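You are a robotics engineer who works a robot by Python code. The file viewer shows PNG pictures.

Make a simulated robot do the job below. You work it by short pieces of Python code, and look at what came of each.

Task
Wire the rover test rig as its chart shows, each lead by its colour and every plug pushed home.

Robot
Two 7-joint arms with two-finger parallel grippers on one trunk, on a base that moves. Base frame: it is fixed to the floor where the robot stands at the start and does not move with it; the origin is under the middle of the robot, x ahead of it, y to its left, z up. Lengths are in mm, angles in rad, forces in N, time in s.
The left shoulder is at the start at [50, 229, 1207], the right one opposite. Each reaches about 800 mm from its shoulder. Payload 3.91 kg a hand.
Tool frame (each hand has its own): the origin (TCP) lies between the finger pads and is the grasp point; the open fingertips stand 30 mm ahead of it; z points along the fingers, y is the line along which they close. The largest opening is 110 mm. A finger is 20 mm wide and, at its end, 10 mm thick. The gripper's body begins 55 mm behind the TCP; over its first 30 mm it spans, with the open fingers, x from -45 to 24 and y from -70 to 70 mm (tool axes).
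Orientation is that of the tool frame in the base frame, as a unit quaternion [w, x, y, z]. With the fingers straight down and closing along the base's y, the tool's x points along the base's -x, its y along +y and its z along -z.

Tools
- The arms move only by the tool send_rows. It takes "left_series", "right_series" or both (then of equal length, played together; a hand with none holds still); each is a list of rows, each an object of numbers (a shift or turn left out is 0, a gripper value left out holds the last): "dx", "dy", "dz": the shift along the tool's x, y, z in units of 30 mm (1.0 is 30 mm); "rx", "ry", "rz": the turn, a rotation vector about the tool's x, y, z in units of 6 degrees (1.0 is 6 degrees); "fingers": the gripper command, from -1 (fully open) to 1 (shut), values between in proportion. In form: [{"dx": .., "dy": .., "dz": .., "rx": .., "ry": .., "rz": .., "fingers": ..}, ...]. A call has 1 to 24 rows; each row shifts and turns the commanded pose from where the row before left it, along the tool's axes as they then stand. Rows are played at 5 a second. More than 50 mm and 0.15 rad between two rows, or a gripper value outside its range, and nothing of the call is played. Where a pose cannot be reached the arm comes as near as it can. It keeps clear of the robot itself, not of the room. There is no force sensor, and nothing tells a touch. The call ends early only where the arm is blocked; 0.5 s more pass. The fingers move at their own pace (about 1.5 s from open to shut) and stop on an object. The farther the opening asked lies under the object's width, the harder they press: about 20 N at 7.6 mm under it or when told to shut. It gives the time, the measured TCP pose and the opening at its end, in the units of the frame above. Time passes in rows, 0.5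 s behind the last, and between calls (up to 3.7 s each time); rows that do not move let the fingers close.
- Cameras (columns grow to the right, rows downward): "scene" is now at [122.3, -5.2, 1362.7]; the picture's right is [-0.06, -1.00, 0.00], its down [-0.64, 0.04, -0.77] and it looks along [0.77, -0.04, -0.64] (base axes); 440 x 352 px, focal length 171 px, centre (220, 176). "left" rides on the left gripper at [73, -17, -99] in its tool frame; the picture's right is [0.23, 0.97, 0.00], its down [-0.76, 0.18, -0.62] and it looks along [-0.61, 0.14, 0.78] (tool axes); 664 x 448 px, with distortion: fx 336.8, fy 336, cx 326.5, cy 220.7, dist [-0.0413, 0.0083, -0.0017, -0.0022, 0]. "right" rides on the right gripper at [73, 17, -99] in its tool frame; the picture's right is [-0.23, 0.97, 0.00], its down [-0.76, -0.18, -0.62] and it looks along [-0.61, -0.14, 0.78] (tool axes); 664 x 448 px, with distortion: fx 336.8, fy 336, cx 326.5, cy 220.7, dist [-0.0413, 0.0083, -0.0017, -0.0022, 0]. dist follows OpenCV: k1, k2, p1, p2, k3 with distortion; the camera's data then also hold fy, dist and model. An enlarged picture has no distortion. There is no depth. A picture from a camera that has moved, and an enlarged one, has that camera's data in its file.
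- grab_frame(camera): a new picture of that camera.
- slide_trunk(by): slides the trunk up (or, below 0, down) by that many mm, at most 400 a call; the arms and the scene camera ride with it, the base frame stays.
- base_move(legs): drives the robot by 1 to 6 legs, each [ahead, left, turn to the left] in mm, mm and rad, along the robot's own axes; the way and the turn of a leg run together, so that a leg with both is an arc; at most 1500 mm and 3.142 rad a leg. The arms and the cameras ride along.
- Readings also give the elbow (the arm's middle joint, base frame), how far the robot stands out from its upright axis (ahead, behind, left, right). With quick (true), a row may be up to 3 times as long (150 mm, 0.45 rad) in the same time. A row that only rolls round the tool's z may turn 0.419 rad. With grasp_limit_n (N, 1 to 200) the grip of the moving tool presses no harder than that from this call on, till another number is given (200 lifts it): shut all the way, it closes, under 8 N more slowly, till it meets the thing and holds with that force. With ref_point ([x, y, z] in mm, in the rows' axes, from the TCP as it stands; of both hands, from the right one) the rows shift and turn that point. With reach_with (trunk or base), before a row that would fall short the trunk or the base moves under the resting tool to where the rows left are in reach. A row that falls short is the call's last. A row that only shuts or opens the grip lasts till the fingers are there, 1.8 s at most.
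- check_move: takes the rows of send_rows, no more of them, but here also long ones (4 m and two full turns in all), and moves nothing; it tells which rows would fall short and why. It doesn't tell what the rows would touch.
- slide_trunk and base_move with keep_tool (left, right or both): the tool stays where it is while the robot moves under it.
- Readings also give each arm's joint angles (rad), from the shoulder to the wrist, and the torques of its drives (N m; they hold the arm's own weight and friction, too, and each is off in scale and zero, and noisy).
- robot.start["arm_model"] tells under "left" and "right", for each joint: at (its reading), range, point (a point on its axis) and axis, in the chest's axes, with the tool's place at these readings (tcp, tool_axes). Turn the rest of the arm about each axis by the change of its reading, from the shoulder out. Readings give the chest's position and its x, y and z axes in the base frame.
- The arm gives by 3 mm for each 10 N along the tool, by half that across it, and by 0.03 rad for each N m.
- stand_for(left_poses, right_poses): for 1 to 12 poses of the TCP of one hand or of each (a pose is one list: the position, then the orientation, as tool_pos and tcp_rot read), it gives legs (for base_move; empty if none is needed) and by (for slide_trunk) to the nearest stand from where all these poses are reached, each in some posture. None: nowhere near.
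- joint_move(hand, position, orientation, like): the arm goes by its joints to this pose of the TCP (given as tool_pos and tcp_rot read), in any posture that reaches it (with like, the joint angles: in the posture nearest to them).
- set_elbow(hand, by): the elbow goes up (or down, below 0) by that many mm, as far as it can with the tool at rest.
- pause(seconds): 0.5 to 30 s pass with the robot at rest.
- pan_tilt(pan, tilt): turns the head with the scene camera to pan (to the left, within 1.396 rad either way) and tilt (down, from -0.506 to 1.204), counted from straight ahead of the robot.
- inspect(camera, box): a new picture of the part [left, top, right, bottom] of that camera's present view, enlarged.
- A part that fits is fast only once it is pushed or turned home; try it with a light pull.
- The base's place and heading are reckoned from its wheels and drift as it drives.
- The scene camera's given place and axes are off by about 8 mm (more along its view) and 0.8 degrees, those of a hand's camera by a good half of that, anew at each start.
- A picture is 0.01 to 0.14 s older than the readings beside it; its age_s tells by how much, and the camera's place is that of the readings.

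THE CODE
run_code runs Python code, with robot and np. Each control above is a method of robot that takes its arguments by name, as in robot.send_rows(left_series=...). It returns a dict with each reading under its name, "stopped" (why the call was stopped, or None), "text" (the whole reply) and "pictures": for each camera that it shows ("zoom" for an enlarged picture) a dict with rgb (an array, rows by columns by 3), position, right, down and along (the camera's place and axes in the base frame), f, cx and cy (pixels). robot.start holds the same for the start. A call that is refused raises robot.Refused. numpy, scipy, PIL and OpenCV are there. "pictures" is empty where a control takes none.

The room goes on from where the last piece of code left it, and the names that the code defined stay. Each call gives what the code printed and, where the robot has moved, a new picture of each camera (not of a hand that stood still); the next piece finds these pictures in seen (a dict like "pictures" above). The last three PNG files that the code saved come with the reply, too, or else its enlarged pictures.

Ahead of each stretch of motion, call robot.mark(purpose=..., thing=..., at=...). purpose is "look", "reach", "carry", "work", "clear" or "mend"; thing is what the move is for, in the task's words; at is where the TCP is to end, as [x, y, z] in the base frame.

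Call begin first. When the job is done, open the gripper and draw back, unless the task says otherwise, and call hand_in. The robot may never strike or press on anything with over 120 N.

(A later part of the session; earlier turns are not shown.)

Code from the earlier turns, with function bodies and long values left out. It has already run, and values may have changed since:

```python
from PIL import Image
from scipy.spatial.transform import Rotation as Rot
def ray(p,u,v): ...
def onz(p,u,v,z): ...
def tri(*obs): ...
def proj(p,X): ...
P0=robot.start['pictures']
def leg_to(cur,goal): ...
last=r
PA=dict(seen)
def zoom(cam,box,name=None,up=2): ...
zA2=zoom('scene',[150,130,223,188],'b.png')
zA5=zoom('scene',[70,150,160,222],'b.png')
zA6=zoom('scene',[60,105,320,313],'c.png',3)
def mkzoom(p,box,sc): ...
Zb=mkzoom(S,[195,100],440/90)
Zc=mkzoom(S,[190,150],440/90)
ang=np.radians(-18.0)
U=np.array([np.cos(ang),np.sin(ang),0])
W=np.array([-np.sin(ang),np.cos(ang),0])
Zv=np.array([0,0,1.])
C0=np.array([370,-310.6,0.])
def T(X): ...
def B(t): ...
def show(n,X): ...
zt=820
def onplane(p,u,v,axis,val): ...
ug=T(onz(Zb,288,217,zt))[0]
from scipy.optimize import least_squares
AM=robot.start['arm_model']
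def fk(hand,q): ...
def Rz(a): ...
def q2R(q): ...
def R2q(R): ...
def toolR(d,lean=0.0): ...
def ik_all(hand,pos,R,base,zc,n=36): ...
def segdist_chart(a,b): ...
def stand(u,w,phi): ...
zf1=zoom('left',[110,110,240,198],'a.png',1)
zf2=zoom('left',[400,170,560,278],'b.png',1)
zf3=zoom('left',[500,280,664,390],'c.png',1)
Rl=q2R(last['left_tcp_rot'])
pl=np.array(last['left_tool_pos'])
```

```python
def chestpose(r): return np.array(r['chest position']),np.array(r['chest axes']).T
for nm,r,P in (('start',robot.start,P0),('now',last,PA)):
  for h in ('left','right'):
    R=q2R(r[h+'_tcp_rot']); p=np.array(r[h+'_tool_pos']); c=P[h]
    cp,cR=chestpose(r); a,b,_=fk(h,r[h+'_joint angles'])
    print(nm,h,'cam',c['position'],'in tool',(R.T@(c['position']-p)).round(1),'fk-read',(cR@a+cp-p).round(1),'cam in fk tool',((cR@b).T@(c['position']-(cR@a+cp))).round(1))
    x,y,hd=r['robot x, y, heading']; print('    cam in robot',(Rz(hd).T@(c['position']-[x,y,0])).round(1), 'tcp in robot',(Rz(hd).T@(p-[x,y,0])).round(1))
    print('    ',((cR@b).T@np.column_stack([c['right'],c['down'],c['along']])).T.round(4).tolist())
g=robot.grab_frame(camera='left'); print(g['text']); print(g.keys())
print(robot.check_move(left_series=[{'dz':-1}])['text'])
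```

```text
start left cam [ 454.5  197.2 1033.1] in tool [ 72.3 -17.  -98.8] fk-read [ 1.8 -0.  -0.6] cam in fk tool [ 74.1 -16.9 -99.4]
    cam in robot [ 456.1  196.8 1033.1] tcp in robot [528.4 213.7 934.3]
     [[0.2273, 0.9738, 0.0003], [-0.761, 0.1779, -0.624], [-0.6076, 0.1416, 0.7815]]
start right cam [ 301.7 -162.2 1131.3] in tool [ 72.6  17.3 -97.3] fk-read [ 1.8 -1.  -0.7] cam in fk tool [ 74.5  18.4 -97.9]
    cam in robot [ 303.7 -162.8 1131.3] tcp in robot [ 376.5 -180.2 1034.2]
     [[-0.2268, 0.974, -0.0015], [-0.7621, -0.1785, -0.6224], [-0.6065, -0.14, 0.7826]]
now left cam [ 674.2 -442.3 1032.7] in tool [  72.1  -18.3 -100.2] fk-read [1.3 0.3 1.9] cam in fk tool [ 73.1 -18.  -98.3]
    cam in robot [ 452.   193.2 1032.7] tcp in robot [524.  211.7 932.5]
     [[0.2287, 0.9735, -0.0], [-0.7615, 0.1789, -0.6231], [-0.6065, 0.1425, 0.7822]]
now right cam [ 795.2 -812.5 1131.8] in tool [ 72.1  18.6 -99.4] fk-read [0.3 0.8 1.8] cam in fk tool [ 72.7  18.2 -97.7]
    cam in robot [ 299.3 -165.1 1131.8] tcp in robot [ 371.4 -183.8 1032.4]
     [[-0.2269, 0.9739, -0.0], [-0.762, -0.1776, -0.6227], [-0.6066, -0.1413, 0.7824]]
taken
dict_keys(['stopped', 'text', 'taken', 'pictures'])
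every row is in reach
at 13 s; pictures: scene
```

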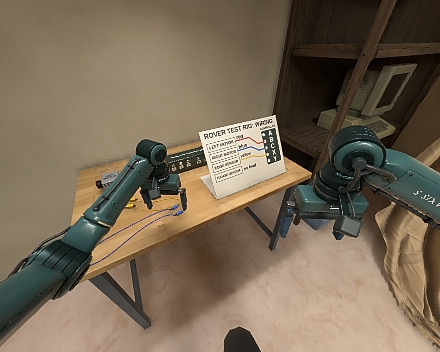

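```python
def orth(M):
    u,s,vt=np.linalg.svd(M); return u@vt
RC0=orth(np.array([[0.2275,0.9738,0.0],[-0.7615,0.1779,-0.6232],[-0.6069,0.1418,0.7820]]).T)  # cam axes in tool
PC0=np.array([73,-17,-99.])
def camtool(z,dp=np.zeros(3),dr=np.zeros(3)):
    R=RC0@Rot.from_rotvec(dr).as_matrix(); q=dict(z); q['position']=PC0+dp; q['right'],q['down'],q['along']=R.T; return q
fobs=[(zf1,[10,-55,30],(466,101)),(zf1,[-10,-55,30],(463,301)),(zf2,[10,55,30],(195,61)),(zf2,[-10,55,30],(123,190))]
def f(x): return np.concatenate([proj(camtool(z,x[:3]),X)-uv for z,X,uv in fobs])
r_=least_squares(f,np.zeros(3)); print(r_.x.round(2),r_.fun.round(1))
def f(x): return np.r_[np.concatenate([proj(camtool(z,x[:3],x[3:]),X)-uv for z,X,uv in fobs])/3,x[:3]/4,x[3:]/0.006]
r_=least_squares(f,np.zeros(6)); print(r_.x.round(4),r_.fun.round(1))
for n,(p,uv) in dict(n_tip=(Zc,(291,226)),n_boot=(Zc,(315,189)),f_tip=(Zc,(249,209)),f_boot=(Zc,(275,172)),n_tipL=(zf2,(610,325)),n_bootS=(zA5,(645/2,547/2)),f_bootS=(zA5,(663/2,483/2))).items(): show(n,onz(p,*uv,822))
for st in [(264,-518,31),(400,-270,35)]:
  for nm,pos,d in (('hoverY',[215,205,915],-U),('graspY',[215,205,845],-U),('X',[598,310,878],W),('blue',[395,95,845],U+0.3*W),('LM',[180,310,878],W)):
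    res=ik_all('left',B(pos),toolR(d),stand(*st),1207 if st[0]==264 else 1260)
    print(st,nm,[s[0] for s in res], res[len(res)//2][1].round(2) if res else None)
```

```text
[ 3.36 -0.63 -1.46] [ -1.9   0.8   1.2   9.5   1.3 -10.4  -0.2  -3.1]
[ 3.5766e+00 -5.5320e-01 -1.2873e+00 -6.0000e-04  5.0000e-04 -9.5000e-03] [-0.1 -1.1  0.3  1.8  0.3 -1.5 -0.6  0.7  0.9 -0.1 -0.3 -0.1  0.1 -1.6]
n_tip [197. 221. 822.]
n_boot [249. 206. 822.]
f_tip [208. 261. 822.]
f_boot [263. 245. 822.]
n_tipL [206. 218. 822.]
n_bootS [246. 202. 822.]
f_bootS [258. 240. 822.]
(264, -518, 31) hoverY [0, 15, 30, 45, 60, 75, 90, 105, 120, 135] [ 1.24  0.66 -1.18  0.73  1.26 -1.5   2.14]
(264, -518, 31) graspY [0, 15, 30, 45, 60, 75, 90, 105, 120, 135, 150] [ 1.16  0.55 -1.17  0.51  1.24 -1.36  2.04]
(264, -518, 31) X [] None
(264, -518, 31) blue [0, 15, 30, 45, 60, 75, 90, 105, 120, 135] [ 1.15  0.37 -1.3   0.87  1.21 -1.4  -0.26]
(264, -518, 31) LM [] None
(400, -270, 35) hoverY [30, 45, 60, 75, 90, 105] [-0.52  1.05  0.28  2.09  1.04 -1.56  2.5 ]
(400, -270, 35) graspY [0, 15, 30, 45, 60, 75, 90, 105, 120] [-0.39  0.75  0.2   1.94  0.77 -1.58  2.3 ]
(400, -270, 35) X [0, 15, 30, 45, 60, 75, 90, 105, 120, 135] [ 1.14  0.29 -1.34  0.83  1.2  -1.36  1.13]
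(400, -270, 35) blue [0, 15, 30, 45, 60, 75, 90, 105, 120] [ 0.2   0.83 -0.82  2.12  0.69 -1.58  0.27]
(400, -270, 35) LM [0, 15, 30, 45, 60, 75, 90, 105, 120] [-0.1   0.9   0.16  1.6   0.9  -1.61  0.53]
at 13 s; pictures: none, as the robot has not moved
```

```python
from scipy.spatial.transform import Slerp
from scipy.interpolate import PchipInterpolator
LOG=[]
def fcmd(w): return float(np.clip(1-w/55.,-1,1))
def pose_of(r,h='left'): return np.array(r[h+'_tool_pos'],float),q2R(r[h+'_tcp_rot'])
def plan(p0,R0,way,vmax=36.,wmax=0.135,w0=None,w1=None,ease=True,nmin=1,fspan=(0,0.7)):
    """way: list of (pos,R); smooth path through them -> rows, poses"""
    ps=[np.array(p0,float)]+[np.array(p,float) for p,_ in way]; Rs=[R0]+[R for _,R in way]
    rv=[np.zeros(3)]
    seg=[max(np.linalg.norm(ps[i+1]-ps[i])/vmax,np.linalg.norm(Rot.from_matrix(Rs[i].T@Rs[i+1]).as_rotvec())/wmax,1e-3) for i in range(len(way))]
    s=np.r_[0,np.cumsum(seg)]
    P=PchipInterpolator(s,np.array(ps)) ; SL=Slerp(s,Rot.from_matrix(np.array(Rs)))
    n=max(nmin,int(np.ceil(s[-1]))+(1 if ease and s[-1]>1 else 0))
    while True:
        wt=np.ones(n)
        if ease and n>=3: wt[0]=wt[-1]=0.5
        ts=np.clip(np.cumsum(wt)/wt.sum()*s[-1],0,s[-1])
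        rows=[];poses=[];p,R=ps[0],R0;ok=True
        for i,t in enumerate(ts):
            pn=P(t);Rn=SL(t).as_matrix(); d=R.T@(pn-p); rr=Rot.from_matrix(R.T@Rn).as_rotvec()
            if np.linalg.norm(d)>48 or np.linalg.norm(rr)>0.148: ok=False;break
            row=dict(zip(('dx','dy','dz'),(d/30).tolist())); row.update(zip(('rx','ry','rz'),(np.degrees(rr)/6).tolist()))
            if w1 is not None:
                k=np.clip(((i+1)/n-fspan[0])/(fspan[1]-fspan[0]),0,1)
                row['fingers']=fcmd(w1 if w0 is None else w0+(w1-w0)*k)
            rows.append(row);poses.append((pn,Rn));p,R=pn,Rn
        if ok: return rows,poses
        n+=1
CMD={'left':pose_of(last),'right':pose_of(last,'right')}
def brief(r,h='left'):
    p,R=pose_of(r,h); e=Rot.from_matrix(R@CMD[h][1].T).as_rotvec()
    print('t',r['time'],'stopped',r['stopped'],'| tcp T',T(p).round(1),'cmd',T(CMD[h][0]).round(1),'rot err',e.round(3),'w',r[h+'_gripper_width'])
    print('  q',r[h+'_joint angles'],'tq',r[h+'_joint torques'],'elbow',T(r[h+'_elbow']).round(),'chest z',r['chest position'][2])
def go(way,h='left',extra=None,**kw):
    global last
    send=kw.pop('send',{})
    rows,poses=plan(*CMD[h],way,**kw)
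    if extra: rows=rows+extra; poses=poses+[poses[-1]]*len(extra)
    for i in range(0,len(rows),24):
        r=robot.send_rows(**{h+'_series':rows[i:i+24]},**send)
        CMD[h]=poses[min(i+24,len(rows))-1]; last=r; LOG.append(r)
        if r['stopped']: print(r['text']); break
    brief(r,h); return r
def dirT(deg): return np.cos(np.radians(deg))*U+np.sin(np.radians(deg))*W
rA=last; LOG.append(last)
tgt=B([226,211,898]); Rg=toolR(dirT(164))
rows,_=plan(*CMD['left'],[(tgt,Rg)],w0=110,w1=30); print(len(rows),robot.check_move(left_series=rows)['text'])
robot.mark(purpose='reach',thing='yellow lead, first plug',at=tgt.round().tolist())
r=go([(tgt,Rg)],w0=110,w1=30)
print(r['text']); print(r['pictures'].keys())
```

```text
15 every row is in reach
t 16.6 stopped None | tcp T [228.1 211.4 898.2] cmd [226. 211. 898.] rot err [-0.002 -0.008  0.003] w 30.3
  q [1.103, 0.4, -0.318, 0.536, 0.469, -1.616, 1.648] tq [14.75, 3.47, 0.84, 6.28, -0.02, 0.0, -0.09] elbow [ 128.  -72. 1097.] chest z 1206.1
time: 16.6
left_tool_pos: [652.3, -180.0, 898.2]
left_tcp_rot: [0.0, 0.957, -0.291, 0.004]
left_gripper_width: 30.3
left_joint angles: [1.103, 0.4, -0.318, 0.536, 0.469, -1.616, 1.648]
left_joint torques: [14.75, 3.47, 0.84, 6.28, -0.02, 0.0, -0.09]
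left_elbow: [470.0, -418.5, 1097.1]
right_tool_pos: [861.7, -779.2, 1032.5]
right_tcp_rot: [0.0, -0.351, 0.936, 0.0]
right_gripper_width: 109.7
right_joint angles: [1.108, 0.784, -0.969, 2.136, -1.717, 1.958, -1.918]
right_joint torques: [8.26, 2.11, 3.98, 0.25, 0.05, 0.03, -0.17]
right_elbow: [943.5, -1045.9, 1112.8]
left joints allow a turn about the tool's z of: [4.712, -1.396]
trunk travel left (down, up): [-427.0, 76.0]
robot x, y, heading: [461.3, -885.4, 0.719]
stands out: [670.0, 295.0, 456.0, 507.0]
chest position: [461.4, -890.0, 1206.1]
chest axes: [[0.7537, 0.6572, 0.0], [-0.6572, 0.7537, 0.0], [-0.0001, 0.0, 1.0]]
head pan, tilt: [0.049, 0.649]
dict_keys([])
at 17 s; pictures: scene, left
```

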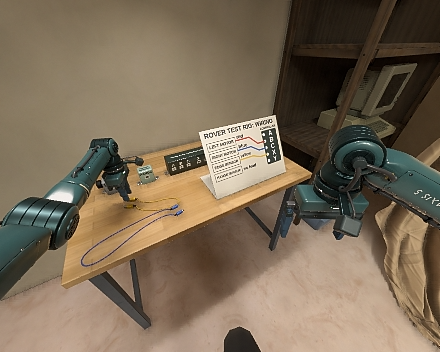

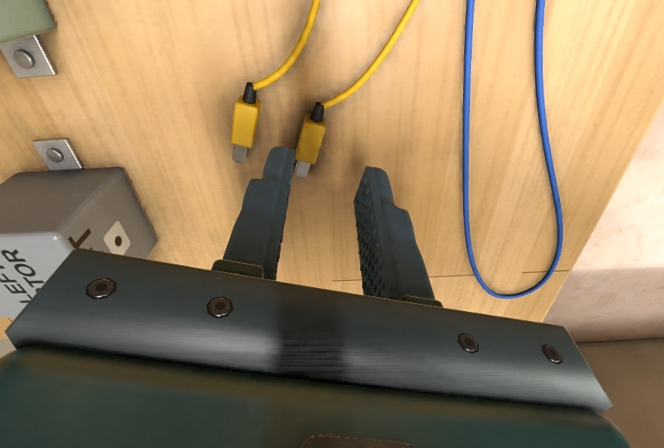

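```python
rB=last; PB=dict(seen)
zB1=zoom('left',[215,75,375,190],'a.png',2)
zB2=zoom('left',[255,135,395,230],'b.png',2)
zB3=zoom('left',[0,130,200,320],'c.png',2)
def cam_in_tool(r,c,h='left'):
    p,R=pose_of(r,h); cp,cR=chestpose(r); a,b,_=fk(h,r[h+'_joint angles'])
    print('cam in tool',(R.T@(c['position']-p)).round(1),'fk-read',(cR@a+cp-p).round(1),'fk rot',Rot.from_matrix(cR@b@R.T).as_rotvec().round(4),'cam rot',Rot.from_matrix(np.column_stack([c['right'],c['down'],c['along']])@RC0.T@R.T).as_rotvec().round(4))
cam_in_tool(rB,zB1); cam_in_tool(rA,zf1)
```

```text
cam in tool [ 74.4 -15.6 -99.6] fk-read [ 0.5 -1.6  1.5] fk rot [0.0005 0.0011 0.0027] cam rot [0.0004 0.0012 0.0006]
cam in tool [  72.1  -18.3 -100.2] fk-read [1.3 0.3 1.9] fk rot [-0.0013 -0.0024 -0.0008] cam rot [-0.0015 -0.0022  0.0005]
at 17 s; pictures: a.png, b.png, c.png
```

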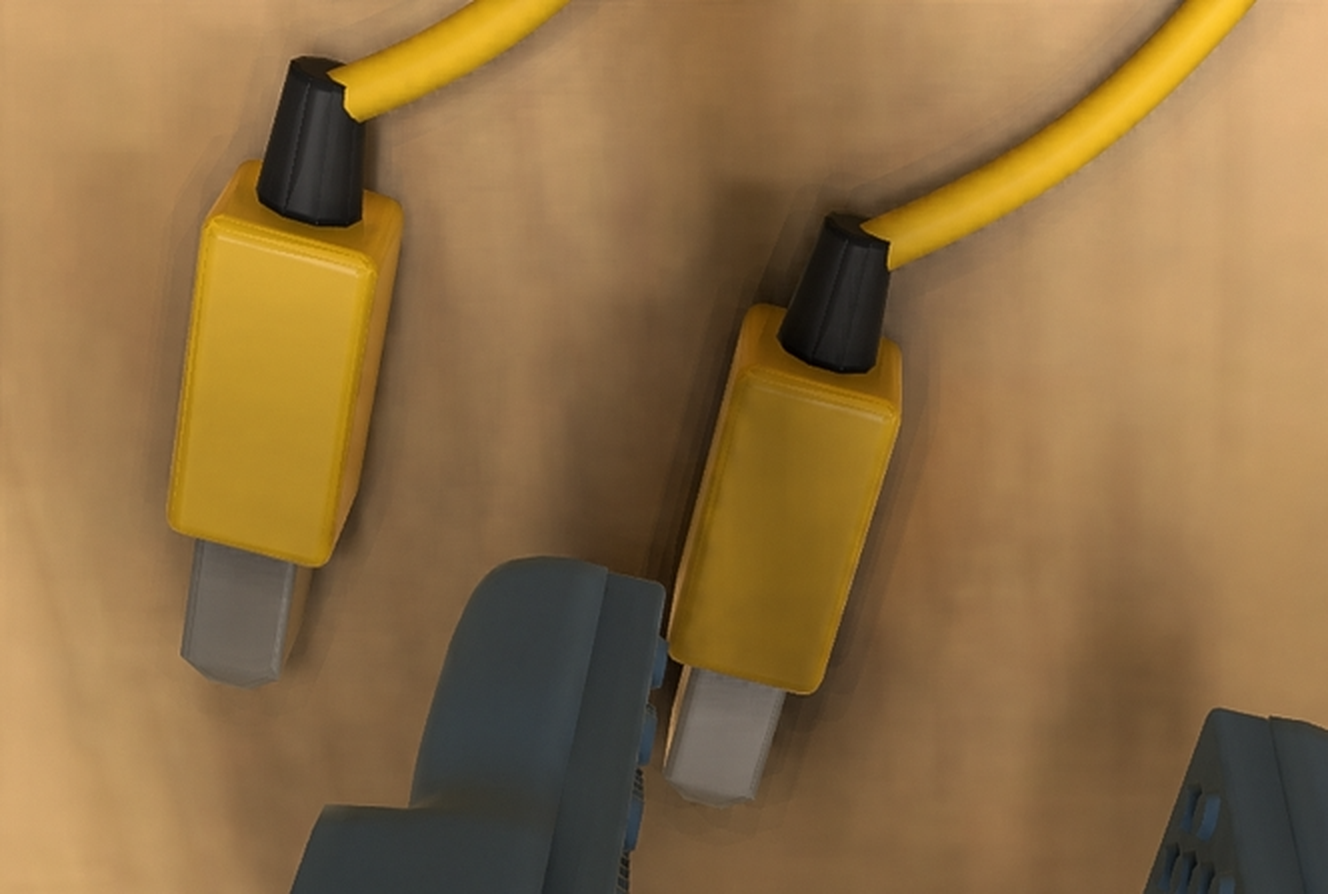

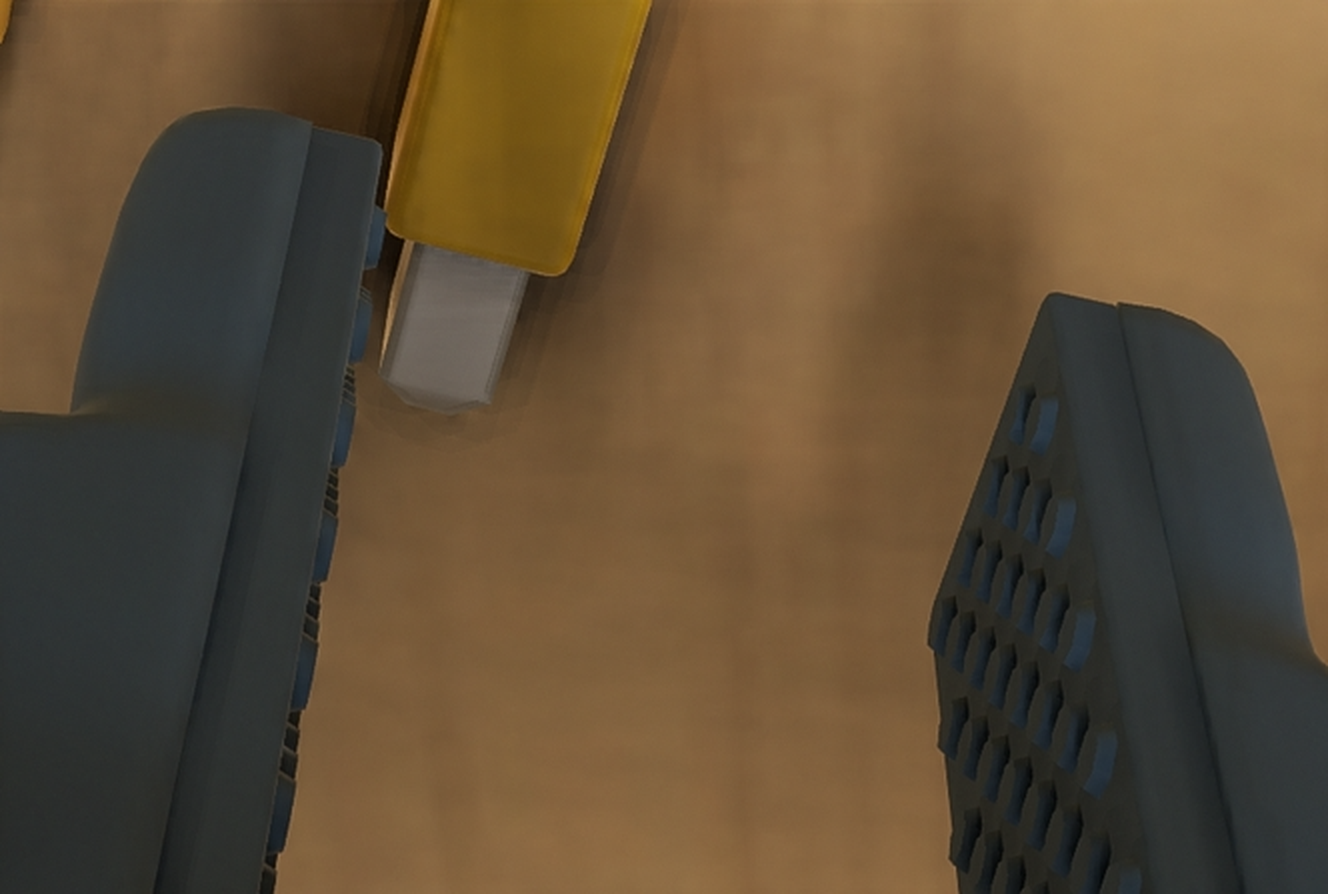

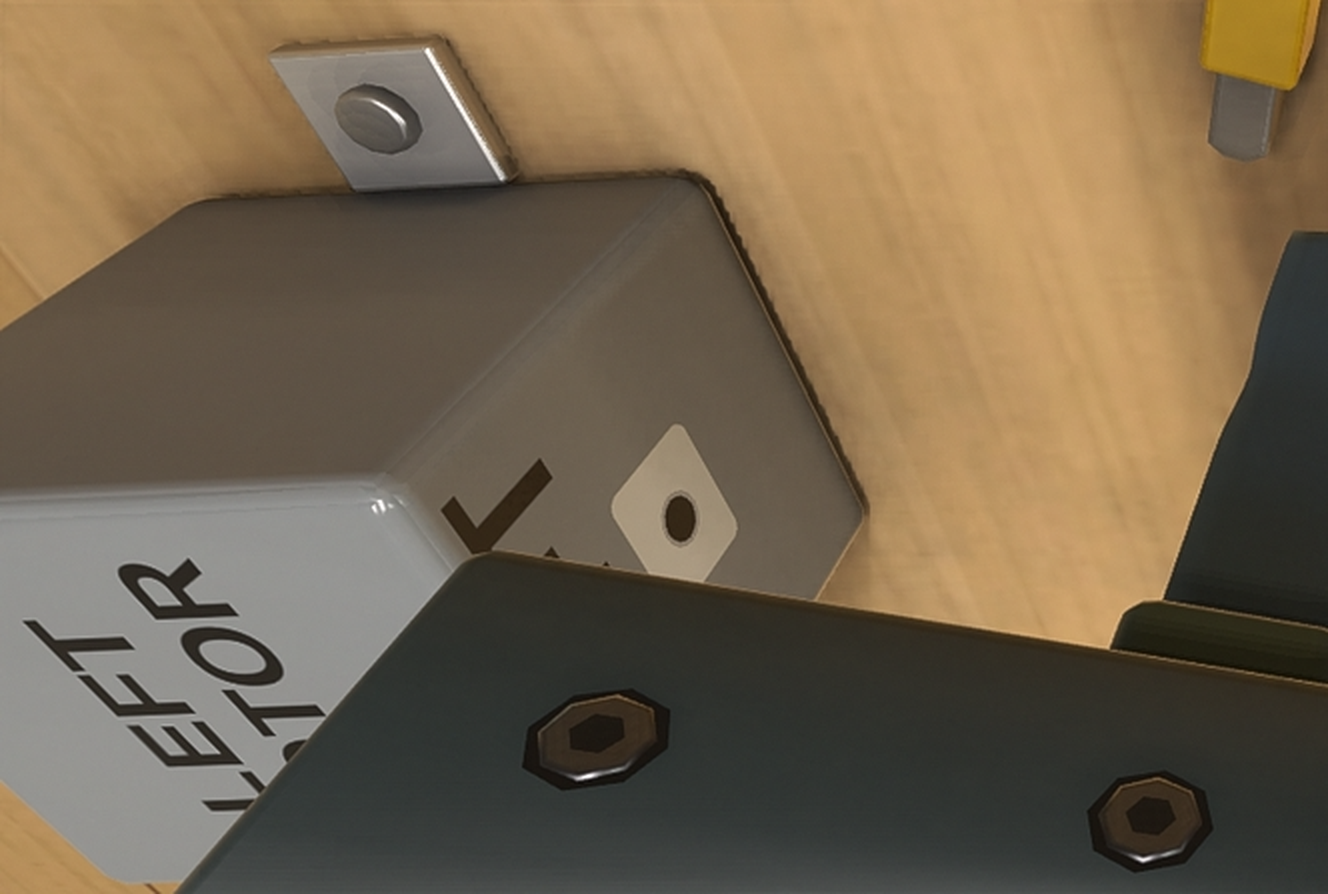

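```python
CAL=np.zeros(6)
def toolpose_cam(c):
    R=orth(np.column_stack([c['right'],c['down'],c['along']]))@RC0.T
    return np.array(c['position'])-R@PC0,R
def cc(c,cal=None):
    cal=CAL if cal is None else cal
    p,R=toolpose_cam(c); q=dict(c); Rc=R@RC0@Rot.from_rotvec(cal[3:]).as_matrix()
    q['position']=p+R@(PC0+cal[:3]); q['right'],q['down'],q['along']=Rc.T; return q
fobs=[(zf1,[10,-55,30],(466,101)),(zf1,[-10,-55,30],(463,301)),(zf2,[10,55,30],(195,61)),(zf2,[-10,55,30],(123,190)),
      (zB2,[10,-15.1,30],(385/2,141/2)),(zB2,[10,15.1,30],(1049/2,291/2)),(zB2,[-10,15.1,30],(925/2,625/2))]
def f(x):
    out=[]
    for z,X,uv in fobs:
        X=np.array(X,float); X[1]+=np.sign(X[1])*x[6]; X[0]*=x[7]/10
        out.append((proj(camtool(z,x[:3],x[3:6]),X)-uv)/2)
    return np.r_[np.concatenate(out),x[:3]/4,x[3:6]/0.006,(x[6]-0.5)/0.7,(x[7]-10)/1]
r_=least_squares(f,np.r_[np.zeros(7),10]); print(r_.x.round(4),r_.fun.round(1))
CAL=r_.x[:6].copy()
for cal in (np.zeros(6),CAL):
    for n,a,b in (('LM sock',(zf3,297,234),(zB3,340,259)),('LM corner',(zf3,340,99),(zB3,433,255)),('plug tl',(zf2,548,352),(zB1,666/2,660/2)),('plug tr',(zf2,568,312),(zB1,818/2,698/2)),('shell tr',(zf2,606,317),(zB1,755/2,797/2)),('shell tl',(zf2,597,343),(zB1,665/2,767/2))):
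        X,e=tri((cc(a[0],cal),a[1],a[2]),(cc(b[0],cal),b[1],b[2])); print(n,T(X).round(1),e)
zB4=zoom('scene',[120,185,160,217],'a.png',2)
zB5=zoom('scene',[175,148,215,180],'b.png',2)
zB6=zoom('scene',[130,160,170,192],'c.png',2)
```

```text
[ 4.2717e+00 -8.9560e-01 -3.1038e+00  1.8000e-03  1.9000e-03 -1.1100e-02
  7.8700e-01  9.7924e+00] [-0.4 -0.1  0.   0.9  0.  -0.  -0.2  0.9  0.3  0.3 -0.5 -0.4  0.9 -1.6
  1.1 -0.2 -0.8  0.3  0.3 -1.8  0.4 -0.2]
LM sock [177.4 337.1 847.6] [2.1, 2.1]
LM corner [144.7 339.9 808.9] [2.1, 2.1]
plug tl [212.3 229.1 818.1] [3.1, 3.1]
plug tr [208.7 217.6 818.1] [3.4, 3.4]
shell tr [199.7 223.3 817. ] [3.6, 3.6]
shell tl [202.1 230.3 817.4] [2.8, 2.8]
LM sock [167.1 348.9 838.2] [0.2, 0.2]
LM corner [133.6 350.  798.3] [0.2, 0.2]
plug tl [208.8 230.1 812.5] [0.1, 0.1]
plug tr [205.4 218.  812.8] [0.4, 0.4]
shell tr [195.8 223.9 811.4] [0.8, 0.8]
shell tl [198.1 231.3 811.6] [0.1, 0.1]
at 17 s; pictures: a.png, b.png, c.png
```

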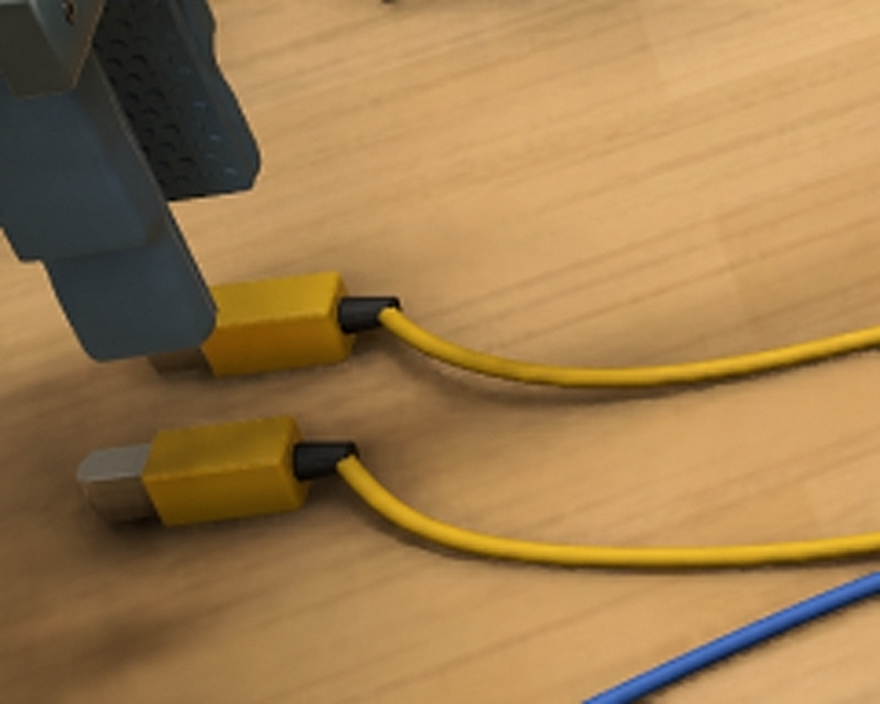

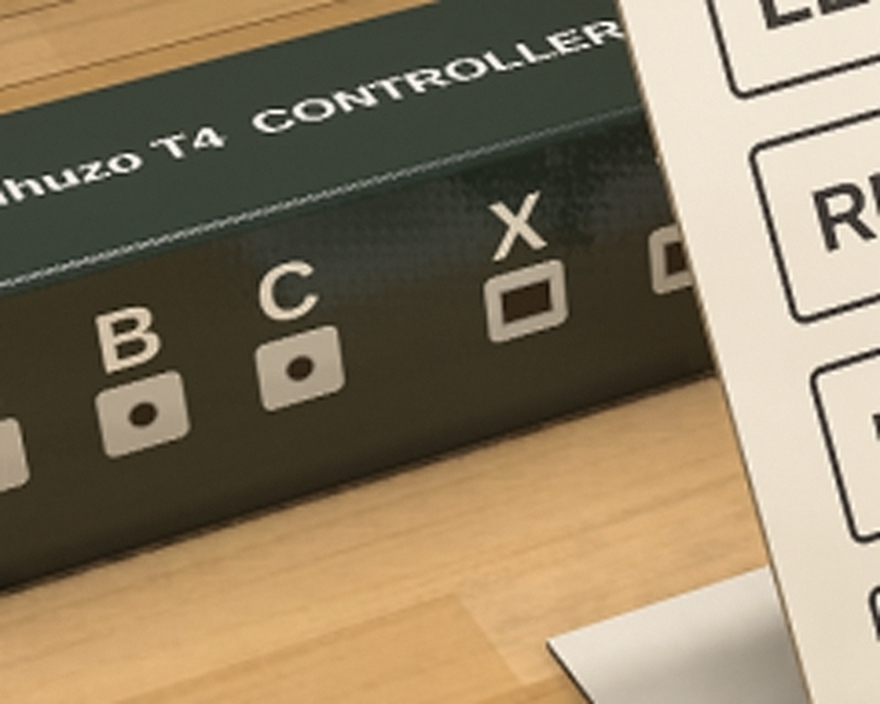

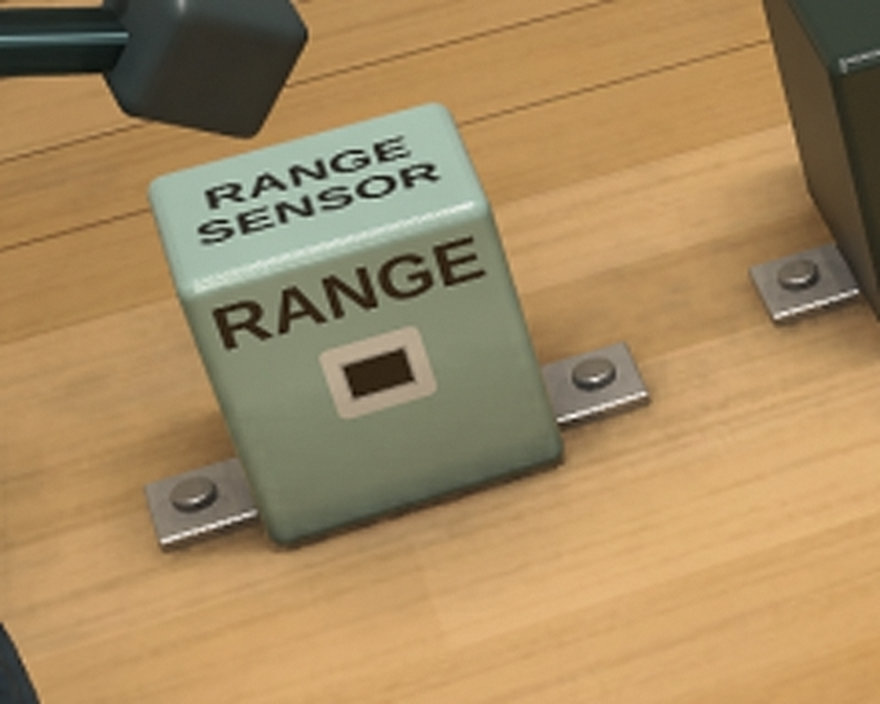

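```python
for n,z,pts in (('range',zB6,[(342,368),(407,348),(417,382),(352,401)]),('X',zB5,[(499,293),(549,280),(554,311),(505,324)])):
    P=np.array([T(onplane(z,u/2,v/2,'w',347)) for u,v in pts]); print(n,P.round(1).tolist(),'w',(P[1]-P[0])[0].round(1),(P[2]-P[3])[0].round(1),'h',(P[0]-P[3])[2].round(1),(P[1]-P[2])[2].round(1))
for n,z,pts in (('range box',zB6,[(185,295),(490,205),(565,460),(278,548)]),):
    print(n,np.array([T(onplane(z,u/2,v/2,'w',347)) for u,v in pts]).round(1))
from PIL import ImageDraw
def boxedges(c,R,hx):
    V=[c+R@(np.array([a,b,d])*hx) for a in(-1,1) for b in(-1,1) for d in(-1,1)]
    E=[(i,j) for i in range(8) for j in range(i) if bin(i^j).count('1')==1]
    return [(V[i],V[j]) for i,j in E]
def overlay(z,segs,name,up=2,crop=None,cal=True,col=(255,0,0),pts=()):
    c=cc(z) if cal else z
    im=Image.fromarray(z['rgb']); im=im.resize((im.width*up,im.height*up),Image.LANCZOS); d=ImageDraw.Draw(im)
    for a,b in segs: d.line([tuple(proj(c,a)*up),tuple(proj(c,b)*up)],fill=col,width=1)
    for X in pts:
        u,v=proj(c,X)*up; d.line([u-6,v,u+6,v],fill=(0,255,0)); d.line([u,v-6,u,v+6],fill=(0,255,0))
    if crop: im=im.crop(crop)
    im.save(name)
# plug frame: a along the plug (to tip), b to its left, c up ; origin at body's front face centre
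def plugfr(x): 
    a=dirT(x[3]); return B(x[:3]),np.column_stack([a,np.cross(Zv,a),Zv])
obs=[(zB1,(-1,1,1),(904/2,406/2)),(zB1,(-1,-1,1),(738/2,364/2)),(zB1,(-1,1,-1),(902/2,341/2)),(zB1,(-1,-1,-1),(750/2,300/2)),(zB1,(0,1,1),(818/2,699/2)),(zB1,(0,-1,1),(666/2,659/2)),
     (zf2,(0,-1,1),(547,353)),(zf2,(0,1,1),(568,312)),(zf2,(0,1,-1),(537,270)),(zf2,(-1,1,-1),(427,270))]
def f(x):
    o,R=plugfr(x); return np.concatenate([proj(cc(z),o+R@(np.array(k)*[x[4],x[5]/2,x[6]/2]))-uv for z,k,uv in obs])
r_=least_squares(f,[207,224,806,164,26,13,14]); print(r_.x.round(1),r_.fun.round(1))
o,R=plugfr(r_.x); xY=r_.x.copy()
segs=boxedges(o-R[:,0]*xY[4]/2,R,xY[4:7]/2)+boxedges(o+R[:,0]*5,R,np.array([5,4,6]))
overlay(zB1,segs,'a.png'); overlay(zf2,segs,'b.png',up=4,crop=(1500,900,2656,1788))
```

```text
range [[316.1, 347.0, 855.1], [330.2, 347.0, 855.6], [330.0, 347.0, 846.0], [315.9, 347.0, 845.8]] w 14.1 14.1 h 9.3 9.6
X [[591.3, 347.0, 862.2], [604.7, 347.0, 862.0], [605.3, 347.0, 852.6], [592.1, 347.0, 852.8]] w 13.4 13.3 h 9.4 9.4
range box [[290.9 347.  884. ]
 [355.4 347.  886.4]
 [355.5 347.  813.8]
 [291.4 347.  812.4]]
[207.3 223.9 805.8 162.5  25.3  12.7  14.4] [-1.6  1.   0.3  0.4  0.1 -1.9 -0.5 -2.3  0.5 -2.6  0.8 -1.3  0.7  0.1
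  2.1  0.6  2.3  0.3  3.1 -0.6]
at 17 s; pictures: a.png, b.png
```

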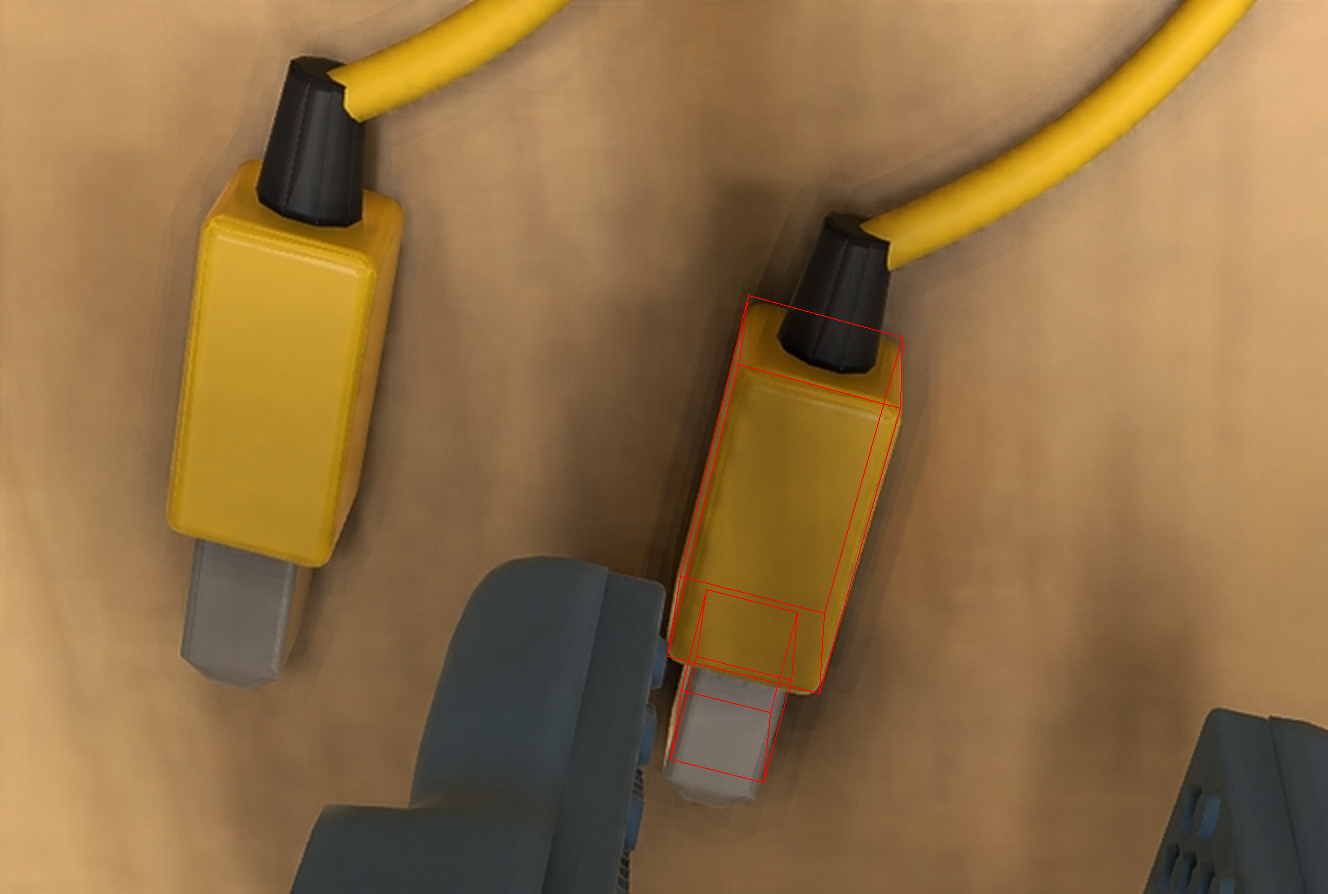

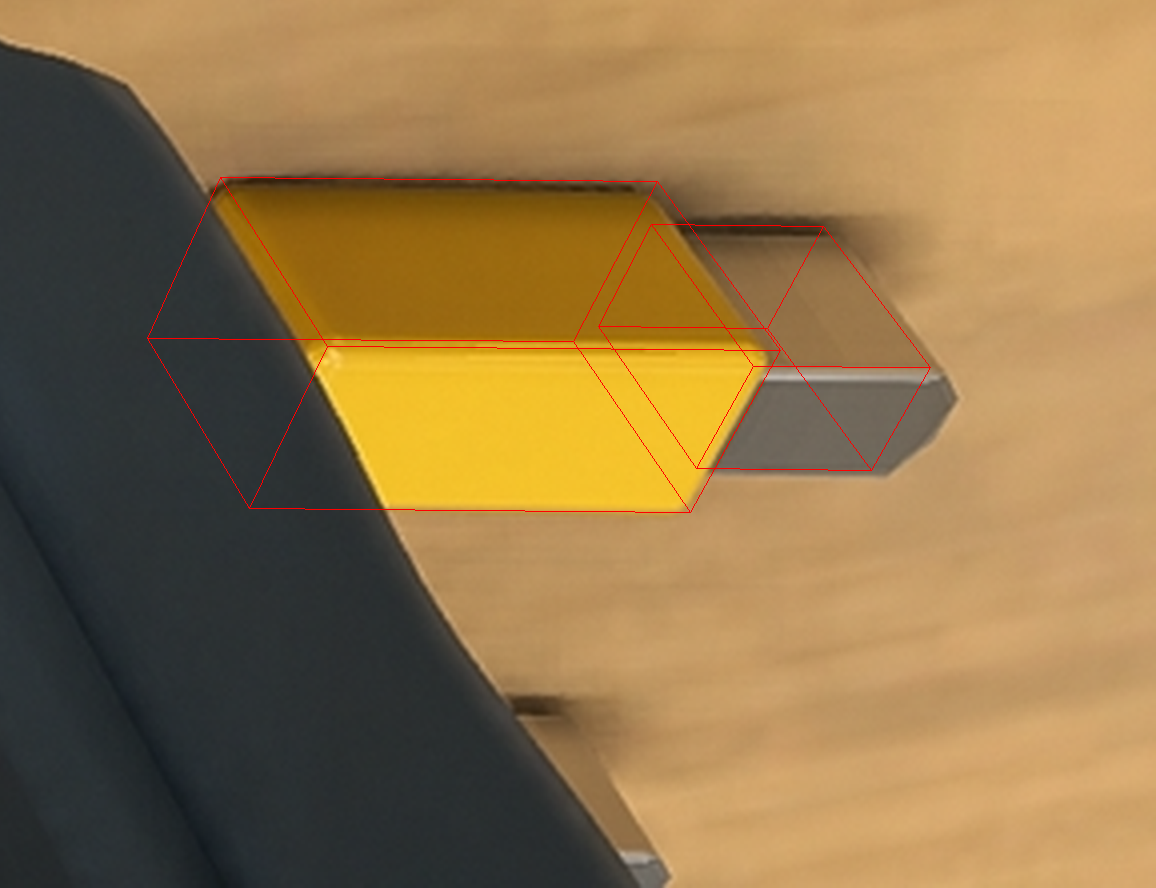

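```python
pt,Rt=toolpose_cam(zB1); print('cam-derived',T(pt).round(1),'cmd',T(CMD['left'][0]).round(1),Rot.from_matrix(Rt@CMD['left'][1].T).as_rotvec().round(4))
ptA,RtA=toolpose_cam(zf1); print('A cam-derived - cmd0',(ptA-np.array(rA['left_tool_pos'])).round(1),Rot.from_matrix(RtA@q2R(rA['left_tcp_rot']).T).as_rotvec().round(4))
def onpl_tool(z,u,v,ax,val):
    o,d=ray(camtool(z,CAL[:3],CAL[3:]),u,v); return o+d*(val-o[ax])/d[ax]
for uv in [(73,249),(565,326),(8,335),(611,405)]: print('rail',onpl_tool(PB['left'],*uv,0,24).round(1))
def rebase(c=None,h='left',rot=False):
    """take the measured pose as the present commanded one"""
    p,R=toolpose_cam(c or seen[h]); CMD[h]=(p,R if rot else CMD[h][1])
rebase(zB1)
o,Rp=plugfr(xY); Rg=toolR(Rp[:,0])
tgt=o-15*Rp[:,0]+5.7*Rg[:,1]; tgt[2]=839.3
print(T(tgt))
robot.mark(purpose='reach',thing='yellow lead, first plug',at=tgt.round().tolist())
r=go([(tgt+[0,0,20],Rg),(tgt,Rg)],vmax=22)
zC1=zoom('left',[255,105,415,235],'a.png',2)
zC2=zoom('scene',[115,185,155,217],'b.png',2)
pt,Rt=toolpose_cam(zC1); print('cam-derived',T(pt).round(1),Rot.from_matrix(Rt@CMD['left'][1].T).as_rotvec().round(4)); cam_in_tool(r,zC1)
```

```text
cam-derived [228.9 209.7 898.9] cmd [226. 211. 898.] [-0.002  -0.0064  0.0036]
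A cam-derived - cmd0 [ 1.8 -0.5  1.2] [-0.0015 -0.0022  0.0005]
rail [ 24.  -54.4 -56.8]
rail [ 24.   53.8 -56. ]
rail [ 24.  -53.4 -75.2]
rail [ 24.   53.2 -74.5]
[219.93685307 213.92923993 839.3       ]
t 17.7 stopped None | tcp T [219.4 213.8 852.1] cmd [219.9 213.9 839.3] rot err [0. 0. 0.] w 30.3
  q [1.26, 0.319, -0.375, 0.045, 0.469, -1.318, 1.492] tq [15.66, 1.69, -0.56, 6.14, 0.07, 0.04, -0.07] elbow [ 164.  -68. 1133.] chest z 1206.5
cam-derived [218.8 212.1 851. ] [ 0.0003 -0.0007  0.0007]
cam in tool [ 72.9 -15.3 -97.9] fk-read [-0.8 -1.2 -1.4] fk rot [-0.0014  0.0013 -0.0005] cam rot [ 0.0003 -0.0007  0.0004]
at 18 s; pictures: scene, left, a.png, b.png
```

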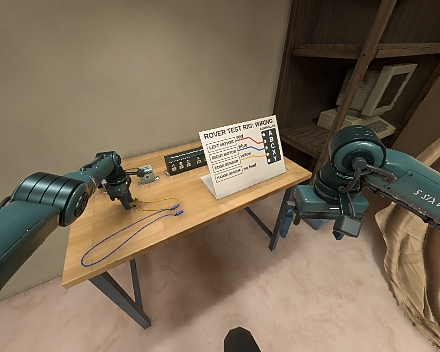

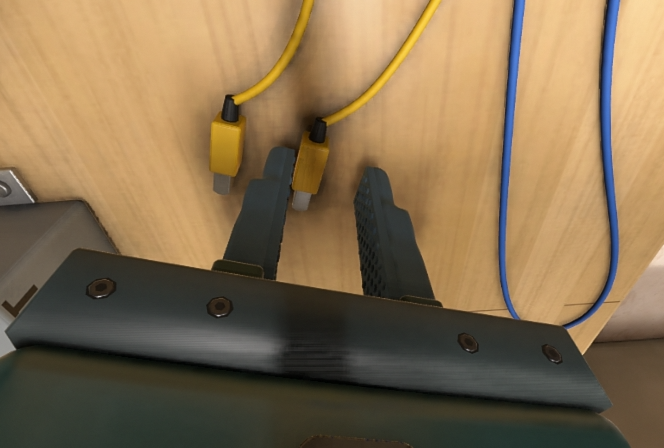

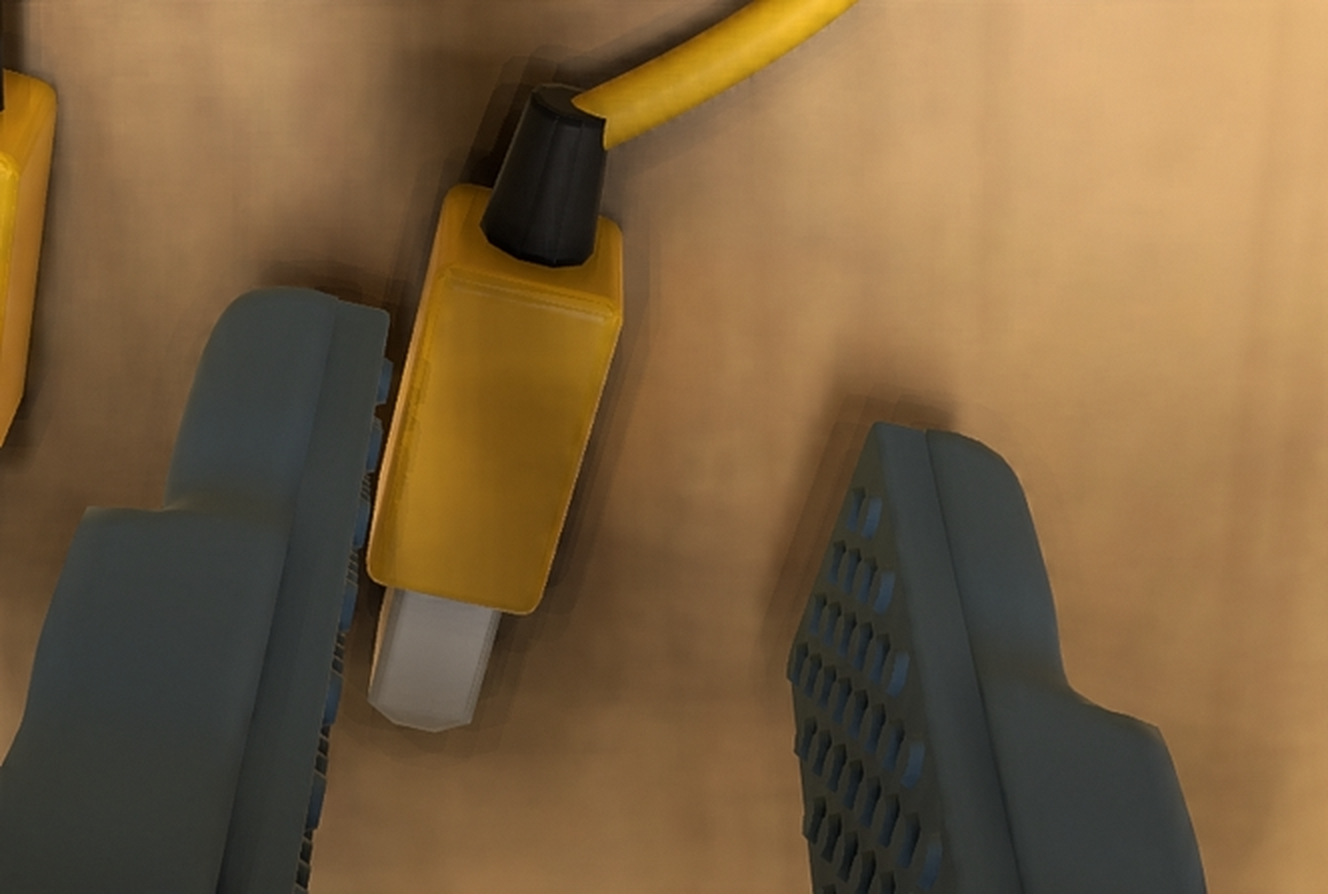

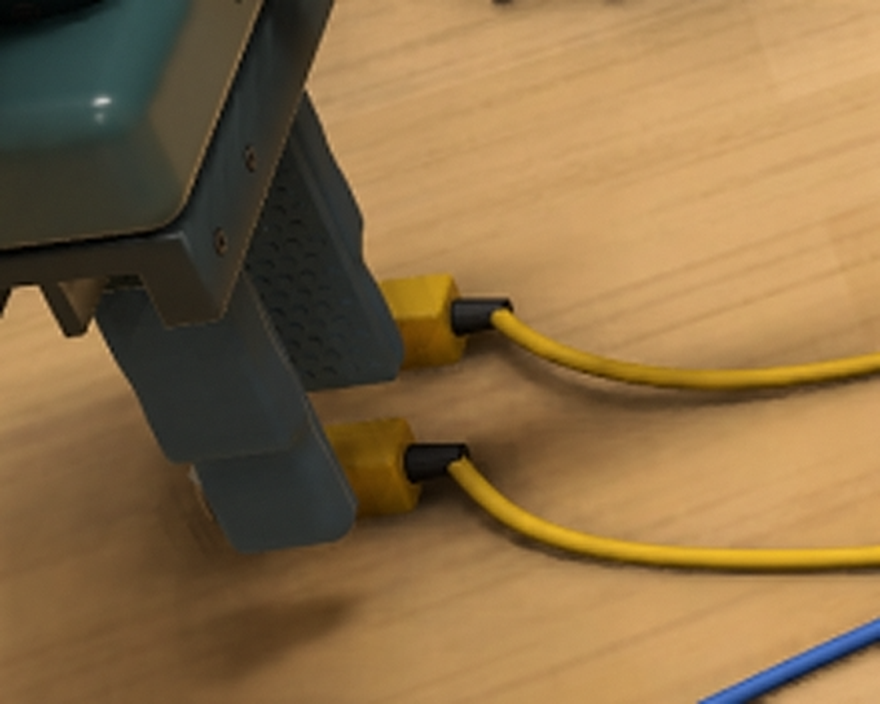

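```python
def segdist_chart(a,b):
    best=1e9
    for s in np.linspace(0,1,41):
        t=T(a+s*(b-a)); u=np.clip(t[0],565,1000)
        p0=np.array([74,799.]);p1=np.array([234,1068.]); v=p1-p0; k=np.clip((t[1:]-p0)@v/(v@v),0,1)
        best=min(best,np.hypot(t[0]-u,np.linalg.norm(t[1:]-p0-k*v)))
    return best
def report(st,zc,poses):
    for nm,pos,d in poses:
        res=ik_all('left',B(pos),toolR(d),stand(*st),zc)
        print(st,zc,nm,[(s[0],round(segdist_chart(s[2],s[3]))) for s in res if s[0]%30==0], res[len(res)//3][1].round(2) if res else None)
PS=(('graspY',[220,214,831],dirT(163)),('X',[598,316,865],W),('blue',[395,100,831],dirT(18)),('C',[538,316,865],W))
for st,zc in (((300,-255,55),1207),((300,-255,55),1260),((340,-260,45),1230)):
    report(st,zc,PS)
print(r['text'])
```

```text
(300, -255, 55) 1207 graspY [(30, 345), (60, 345), (90, 345)] [-0.55  0.4   0.59  2.19  0.63 -1.83  2.04]
(300, -255, 55) 1207 X [(0, 47), (30, 60), (60, 67), (90, 71), (120, 71)] [ 0.87  0.46 -0.63  1.05  0.75 -1.68  1.2 ]
(300, -255, 55) 1207 blue [(30, 193), (60, 193), (90, 193), (120, 193)] [-0.08  0.68 -0.39  2.26  0.61 -1.83  0.41]
(300, -255, 55) 1207 C [(0, 79), (30, 86), (60, 87), (90, 87), (120, 87)] [ 0.69  0.58 -0.49  1.32  0.76 -1.76  1.21]
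(300, -255, 55) 1260 graspY [(0, 345), (30, 345), (60, 345), (90, 345), (120, 344)] [-0.55  0.35  0.52  2.06  0.54 -1.68  1.98]
(300, -255, 55) 1260 X [(0, 41), (30, 54), (60, 63), (90, 68), (120, 69)] [ 0.84  0.41 -0.64  0.92  0.72 -1.54  1.15]
(300, -255, 55) 1260 blue [(0, 193), (30, 193), (60, 193), (90, 193), (120, 193)] [-0.13  0.65 -0.43  2.12  0.52 -1.67  0.35]
(300, -255, 55) 1260 C [(0, 78), (30, 85), (60, 87), (90, 87), (120, 87)] [ 0.64  0.54 -0.51  1.21  0.71 -1.63  1.17]
(340, -260, 45) 1230 graspY [(0, 345), (30, 345), (60, 345), (90, 345), (120, 344), (150, 345)] [-0.43  0.5   0.41  2.07  0.61 -1.77  1.98]
(340, -260, 45) 1230 X [(0, 40), (30, 52), (60, 60), (90, 65), (120, 65)] [ 0.94  0.3  -0.74  0.89  0.74 -1.59  1.11]
(340, -260, 45) 1230 blue [(0, 193), (30, 193), (60, 193), (90, 193), (120, 193)] [ 0.01  0.66 -0.53  2.17  0.58 -1.76  0.29]
(340, -260, 45) 1230 C [(0, 77), (30, 84), (60, 87), (90, 87), (120, 87)] [ 0.77  0.45 -0.64  1.18  0.74 -1.68  1.12]
time: 17.7
left_tool_pos: [644.7, -175.1, 852.1]
left_tcp_rot: [0.0, 0.953, -0.305, 0.0]
left_gripper_width: 30.3
left_joint angles: [1.26, 0.319, -0.375, 0.045, 0.469, -1.318, 1.492]
left_joint torques: [15.66, 1.69, -0.56, 6.14, 0.07, 0.04, -0.07]
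left_elbow: [505.5, -425.9, 1132.9]
left hand out of reach, approached as far as the arm can: row 4 (row 4: joint 4 at its end (1 is at the shoulder); short by 10.0 mm and 0.0 rad)
right_tool_pos: [861.6, -779.0, 1032.5]
right_tcp_rot: [0.0, -0.351, 0.936, 0.0]
right_gripper_width: 109.7
right_joint angles: [1.107, 0.785, -0.969, 2.136, -1.717, 1.958, -1.918]
right_joint torques: [8.69, 2.04, 3.54, -0.08, 0.0, 0.02, -0.19]
right_elbow: [943.5, -1045.9, 1112.8]
left joints allow a turn about the tool's z of: [4.538, -1.396]
trunk travel left (down, up): [-427.0, 76.0]
robot x, y, heading: [461.3, -885.4, 0.719]
stands out: [667.0, 295.0, 464.0, 506.0]
chest position: [459.6, -888.6, 1206.5]
chest axes: [[0.7537, 0.6572, 0.0001], [-0.6572, 0.7537, -0.0002], [-0.0002, 0.0001, 1.0]]
head pan, tilt: [0.049, 0.649]
at 18 s; pictures: none, as the robot has not moved
```

```python
rC=last
leg=leg_to(last['robot x, y, heading'],stand(330,-255,52)); print(leg)
robot.mark(purpose='reach',thing='yellow lead, first plug',at=tgt.round().tolist())
r=robot.base_move(legs=[leg],keep_tool='left'); last=r; LOG.append(r)
print(r['text']); print(T(r['robot x, y, heading'][:2]+[0]))
zD1=zoom('left',[255,105,415,235],'a.png',2)
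pt,Rt=toolpose_cam(zD1); print('cam-derived',T(pt).round(1),Rot.from_matrix(Rt@CMD['left'][1].T).as_rotvec().round(4)); cam_in_tool(r,zD1)
```

```text
[242.34061820719262, 125.78394569408705, -0.3699341496011341]
time: 18.2
left_tool_pos: [644.5, -175.9, 851.7]
left_tcp_rot: [0.0, 0.953, -0.305, 0.0]
left_gripper_width: 30.3
left_joint angles: [1.271, 0.316, -0.375, 0.019, 0.468, -1.304, 1.485]
left_joint torques: [15.93, 1.75, -0.86, 5.52, 0.06, 0.12, -0.15]
left_elbow: [503.1, -425.5, 1137.0]
right_tool_pos: [861.8, -779.2, 1032.4]
right_tcp_rot: [0.0, -0.351, 0.936, 0.0]
right_gripper_width: 109.7
right_joint angles: [1.107, 0.785, -0.969, 2.136, -1.717, 1.958, -1.918]
right_joint torques: [8.66, 2.38, 3.45, 0.33, -0.02, 0.01, -0.14]
right_elbow: [943.5, -1045.9, 1112.8]
trunk travel left (down, up): [-426.0, 77.0]
robot x, y, heading: [461.3, -885.4, 0.719]
stands out: [667.0, 295.0, 464.0, 507.0]
chest position: [459.9, -888.8, 1206.5]
chest axes: [[0.7537, 0.6572, 0.0], [-0.6572, 0.7537, 0.0001], [0.0001, 0.0, 1.0]]
head pan, tilt: [0.049, 0.649]
cut short: leg 1
[ 264.4544283  -518.45403398    0.        ]
cam-derived [219.2 212.8 849.3] [ 0.0008 -0.0012  0.0012]
cam in tool [ 72.7 -16.7 -96.7] fk-read [-1.5 -0.4 -1.6] fk rot [-0.0005  0.0009  0.0007] cam rot [ 0.0008 -0.0012  0.0008]
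at 18 s; pictures: scene, a.png
```

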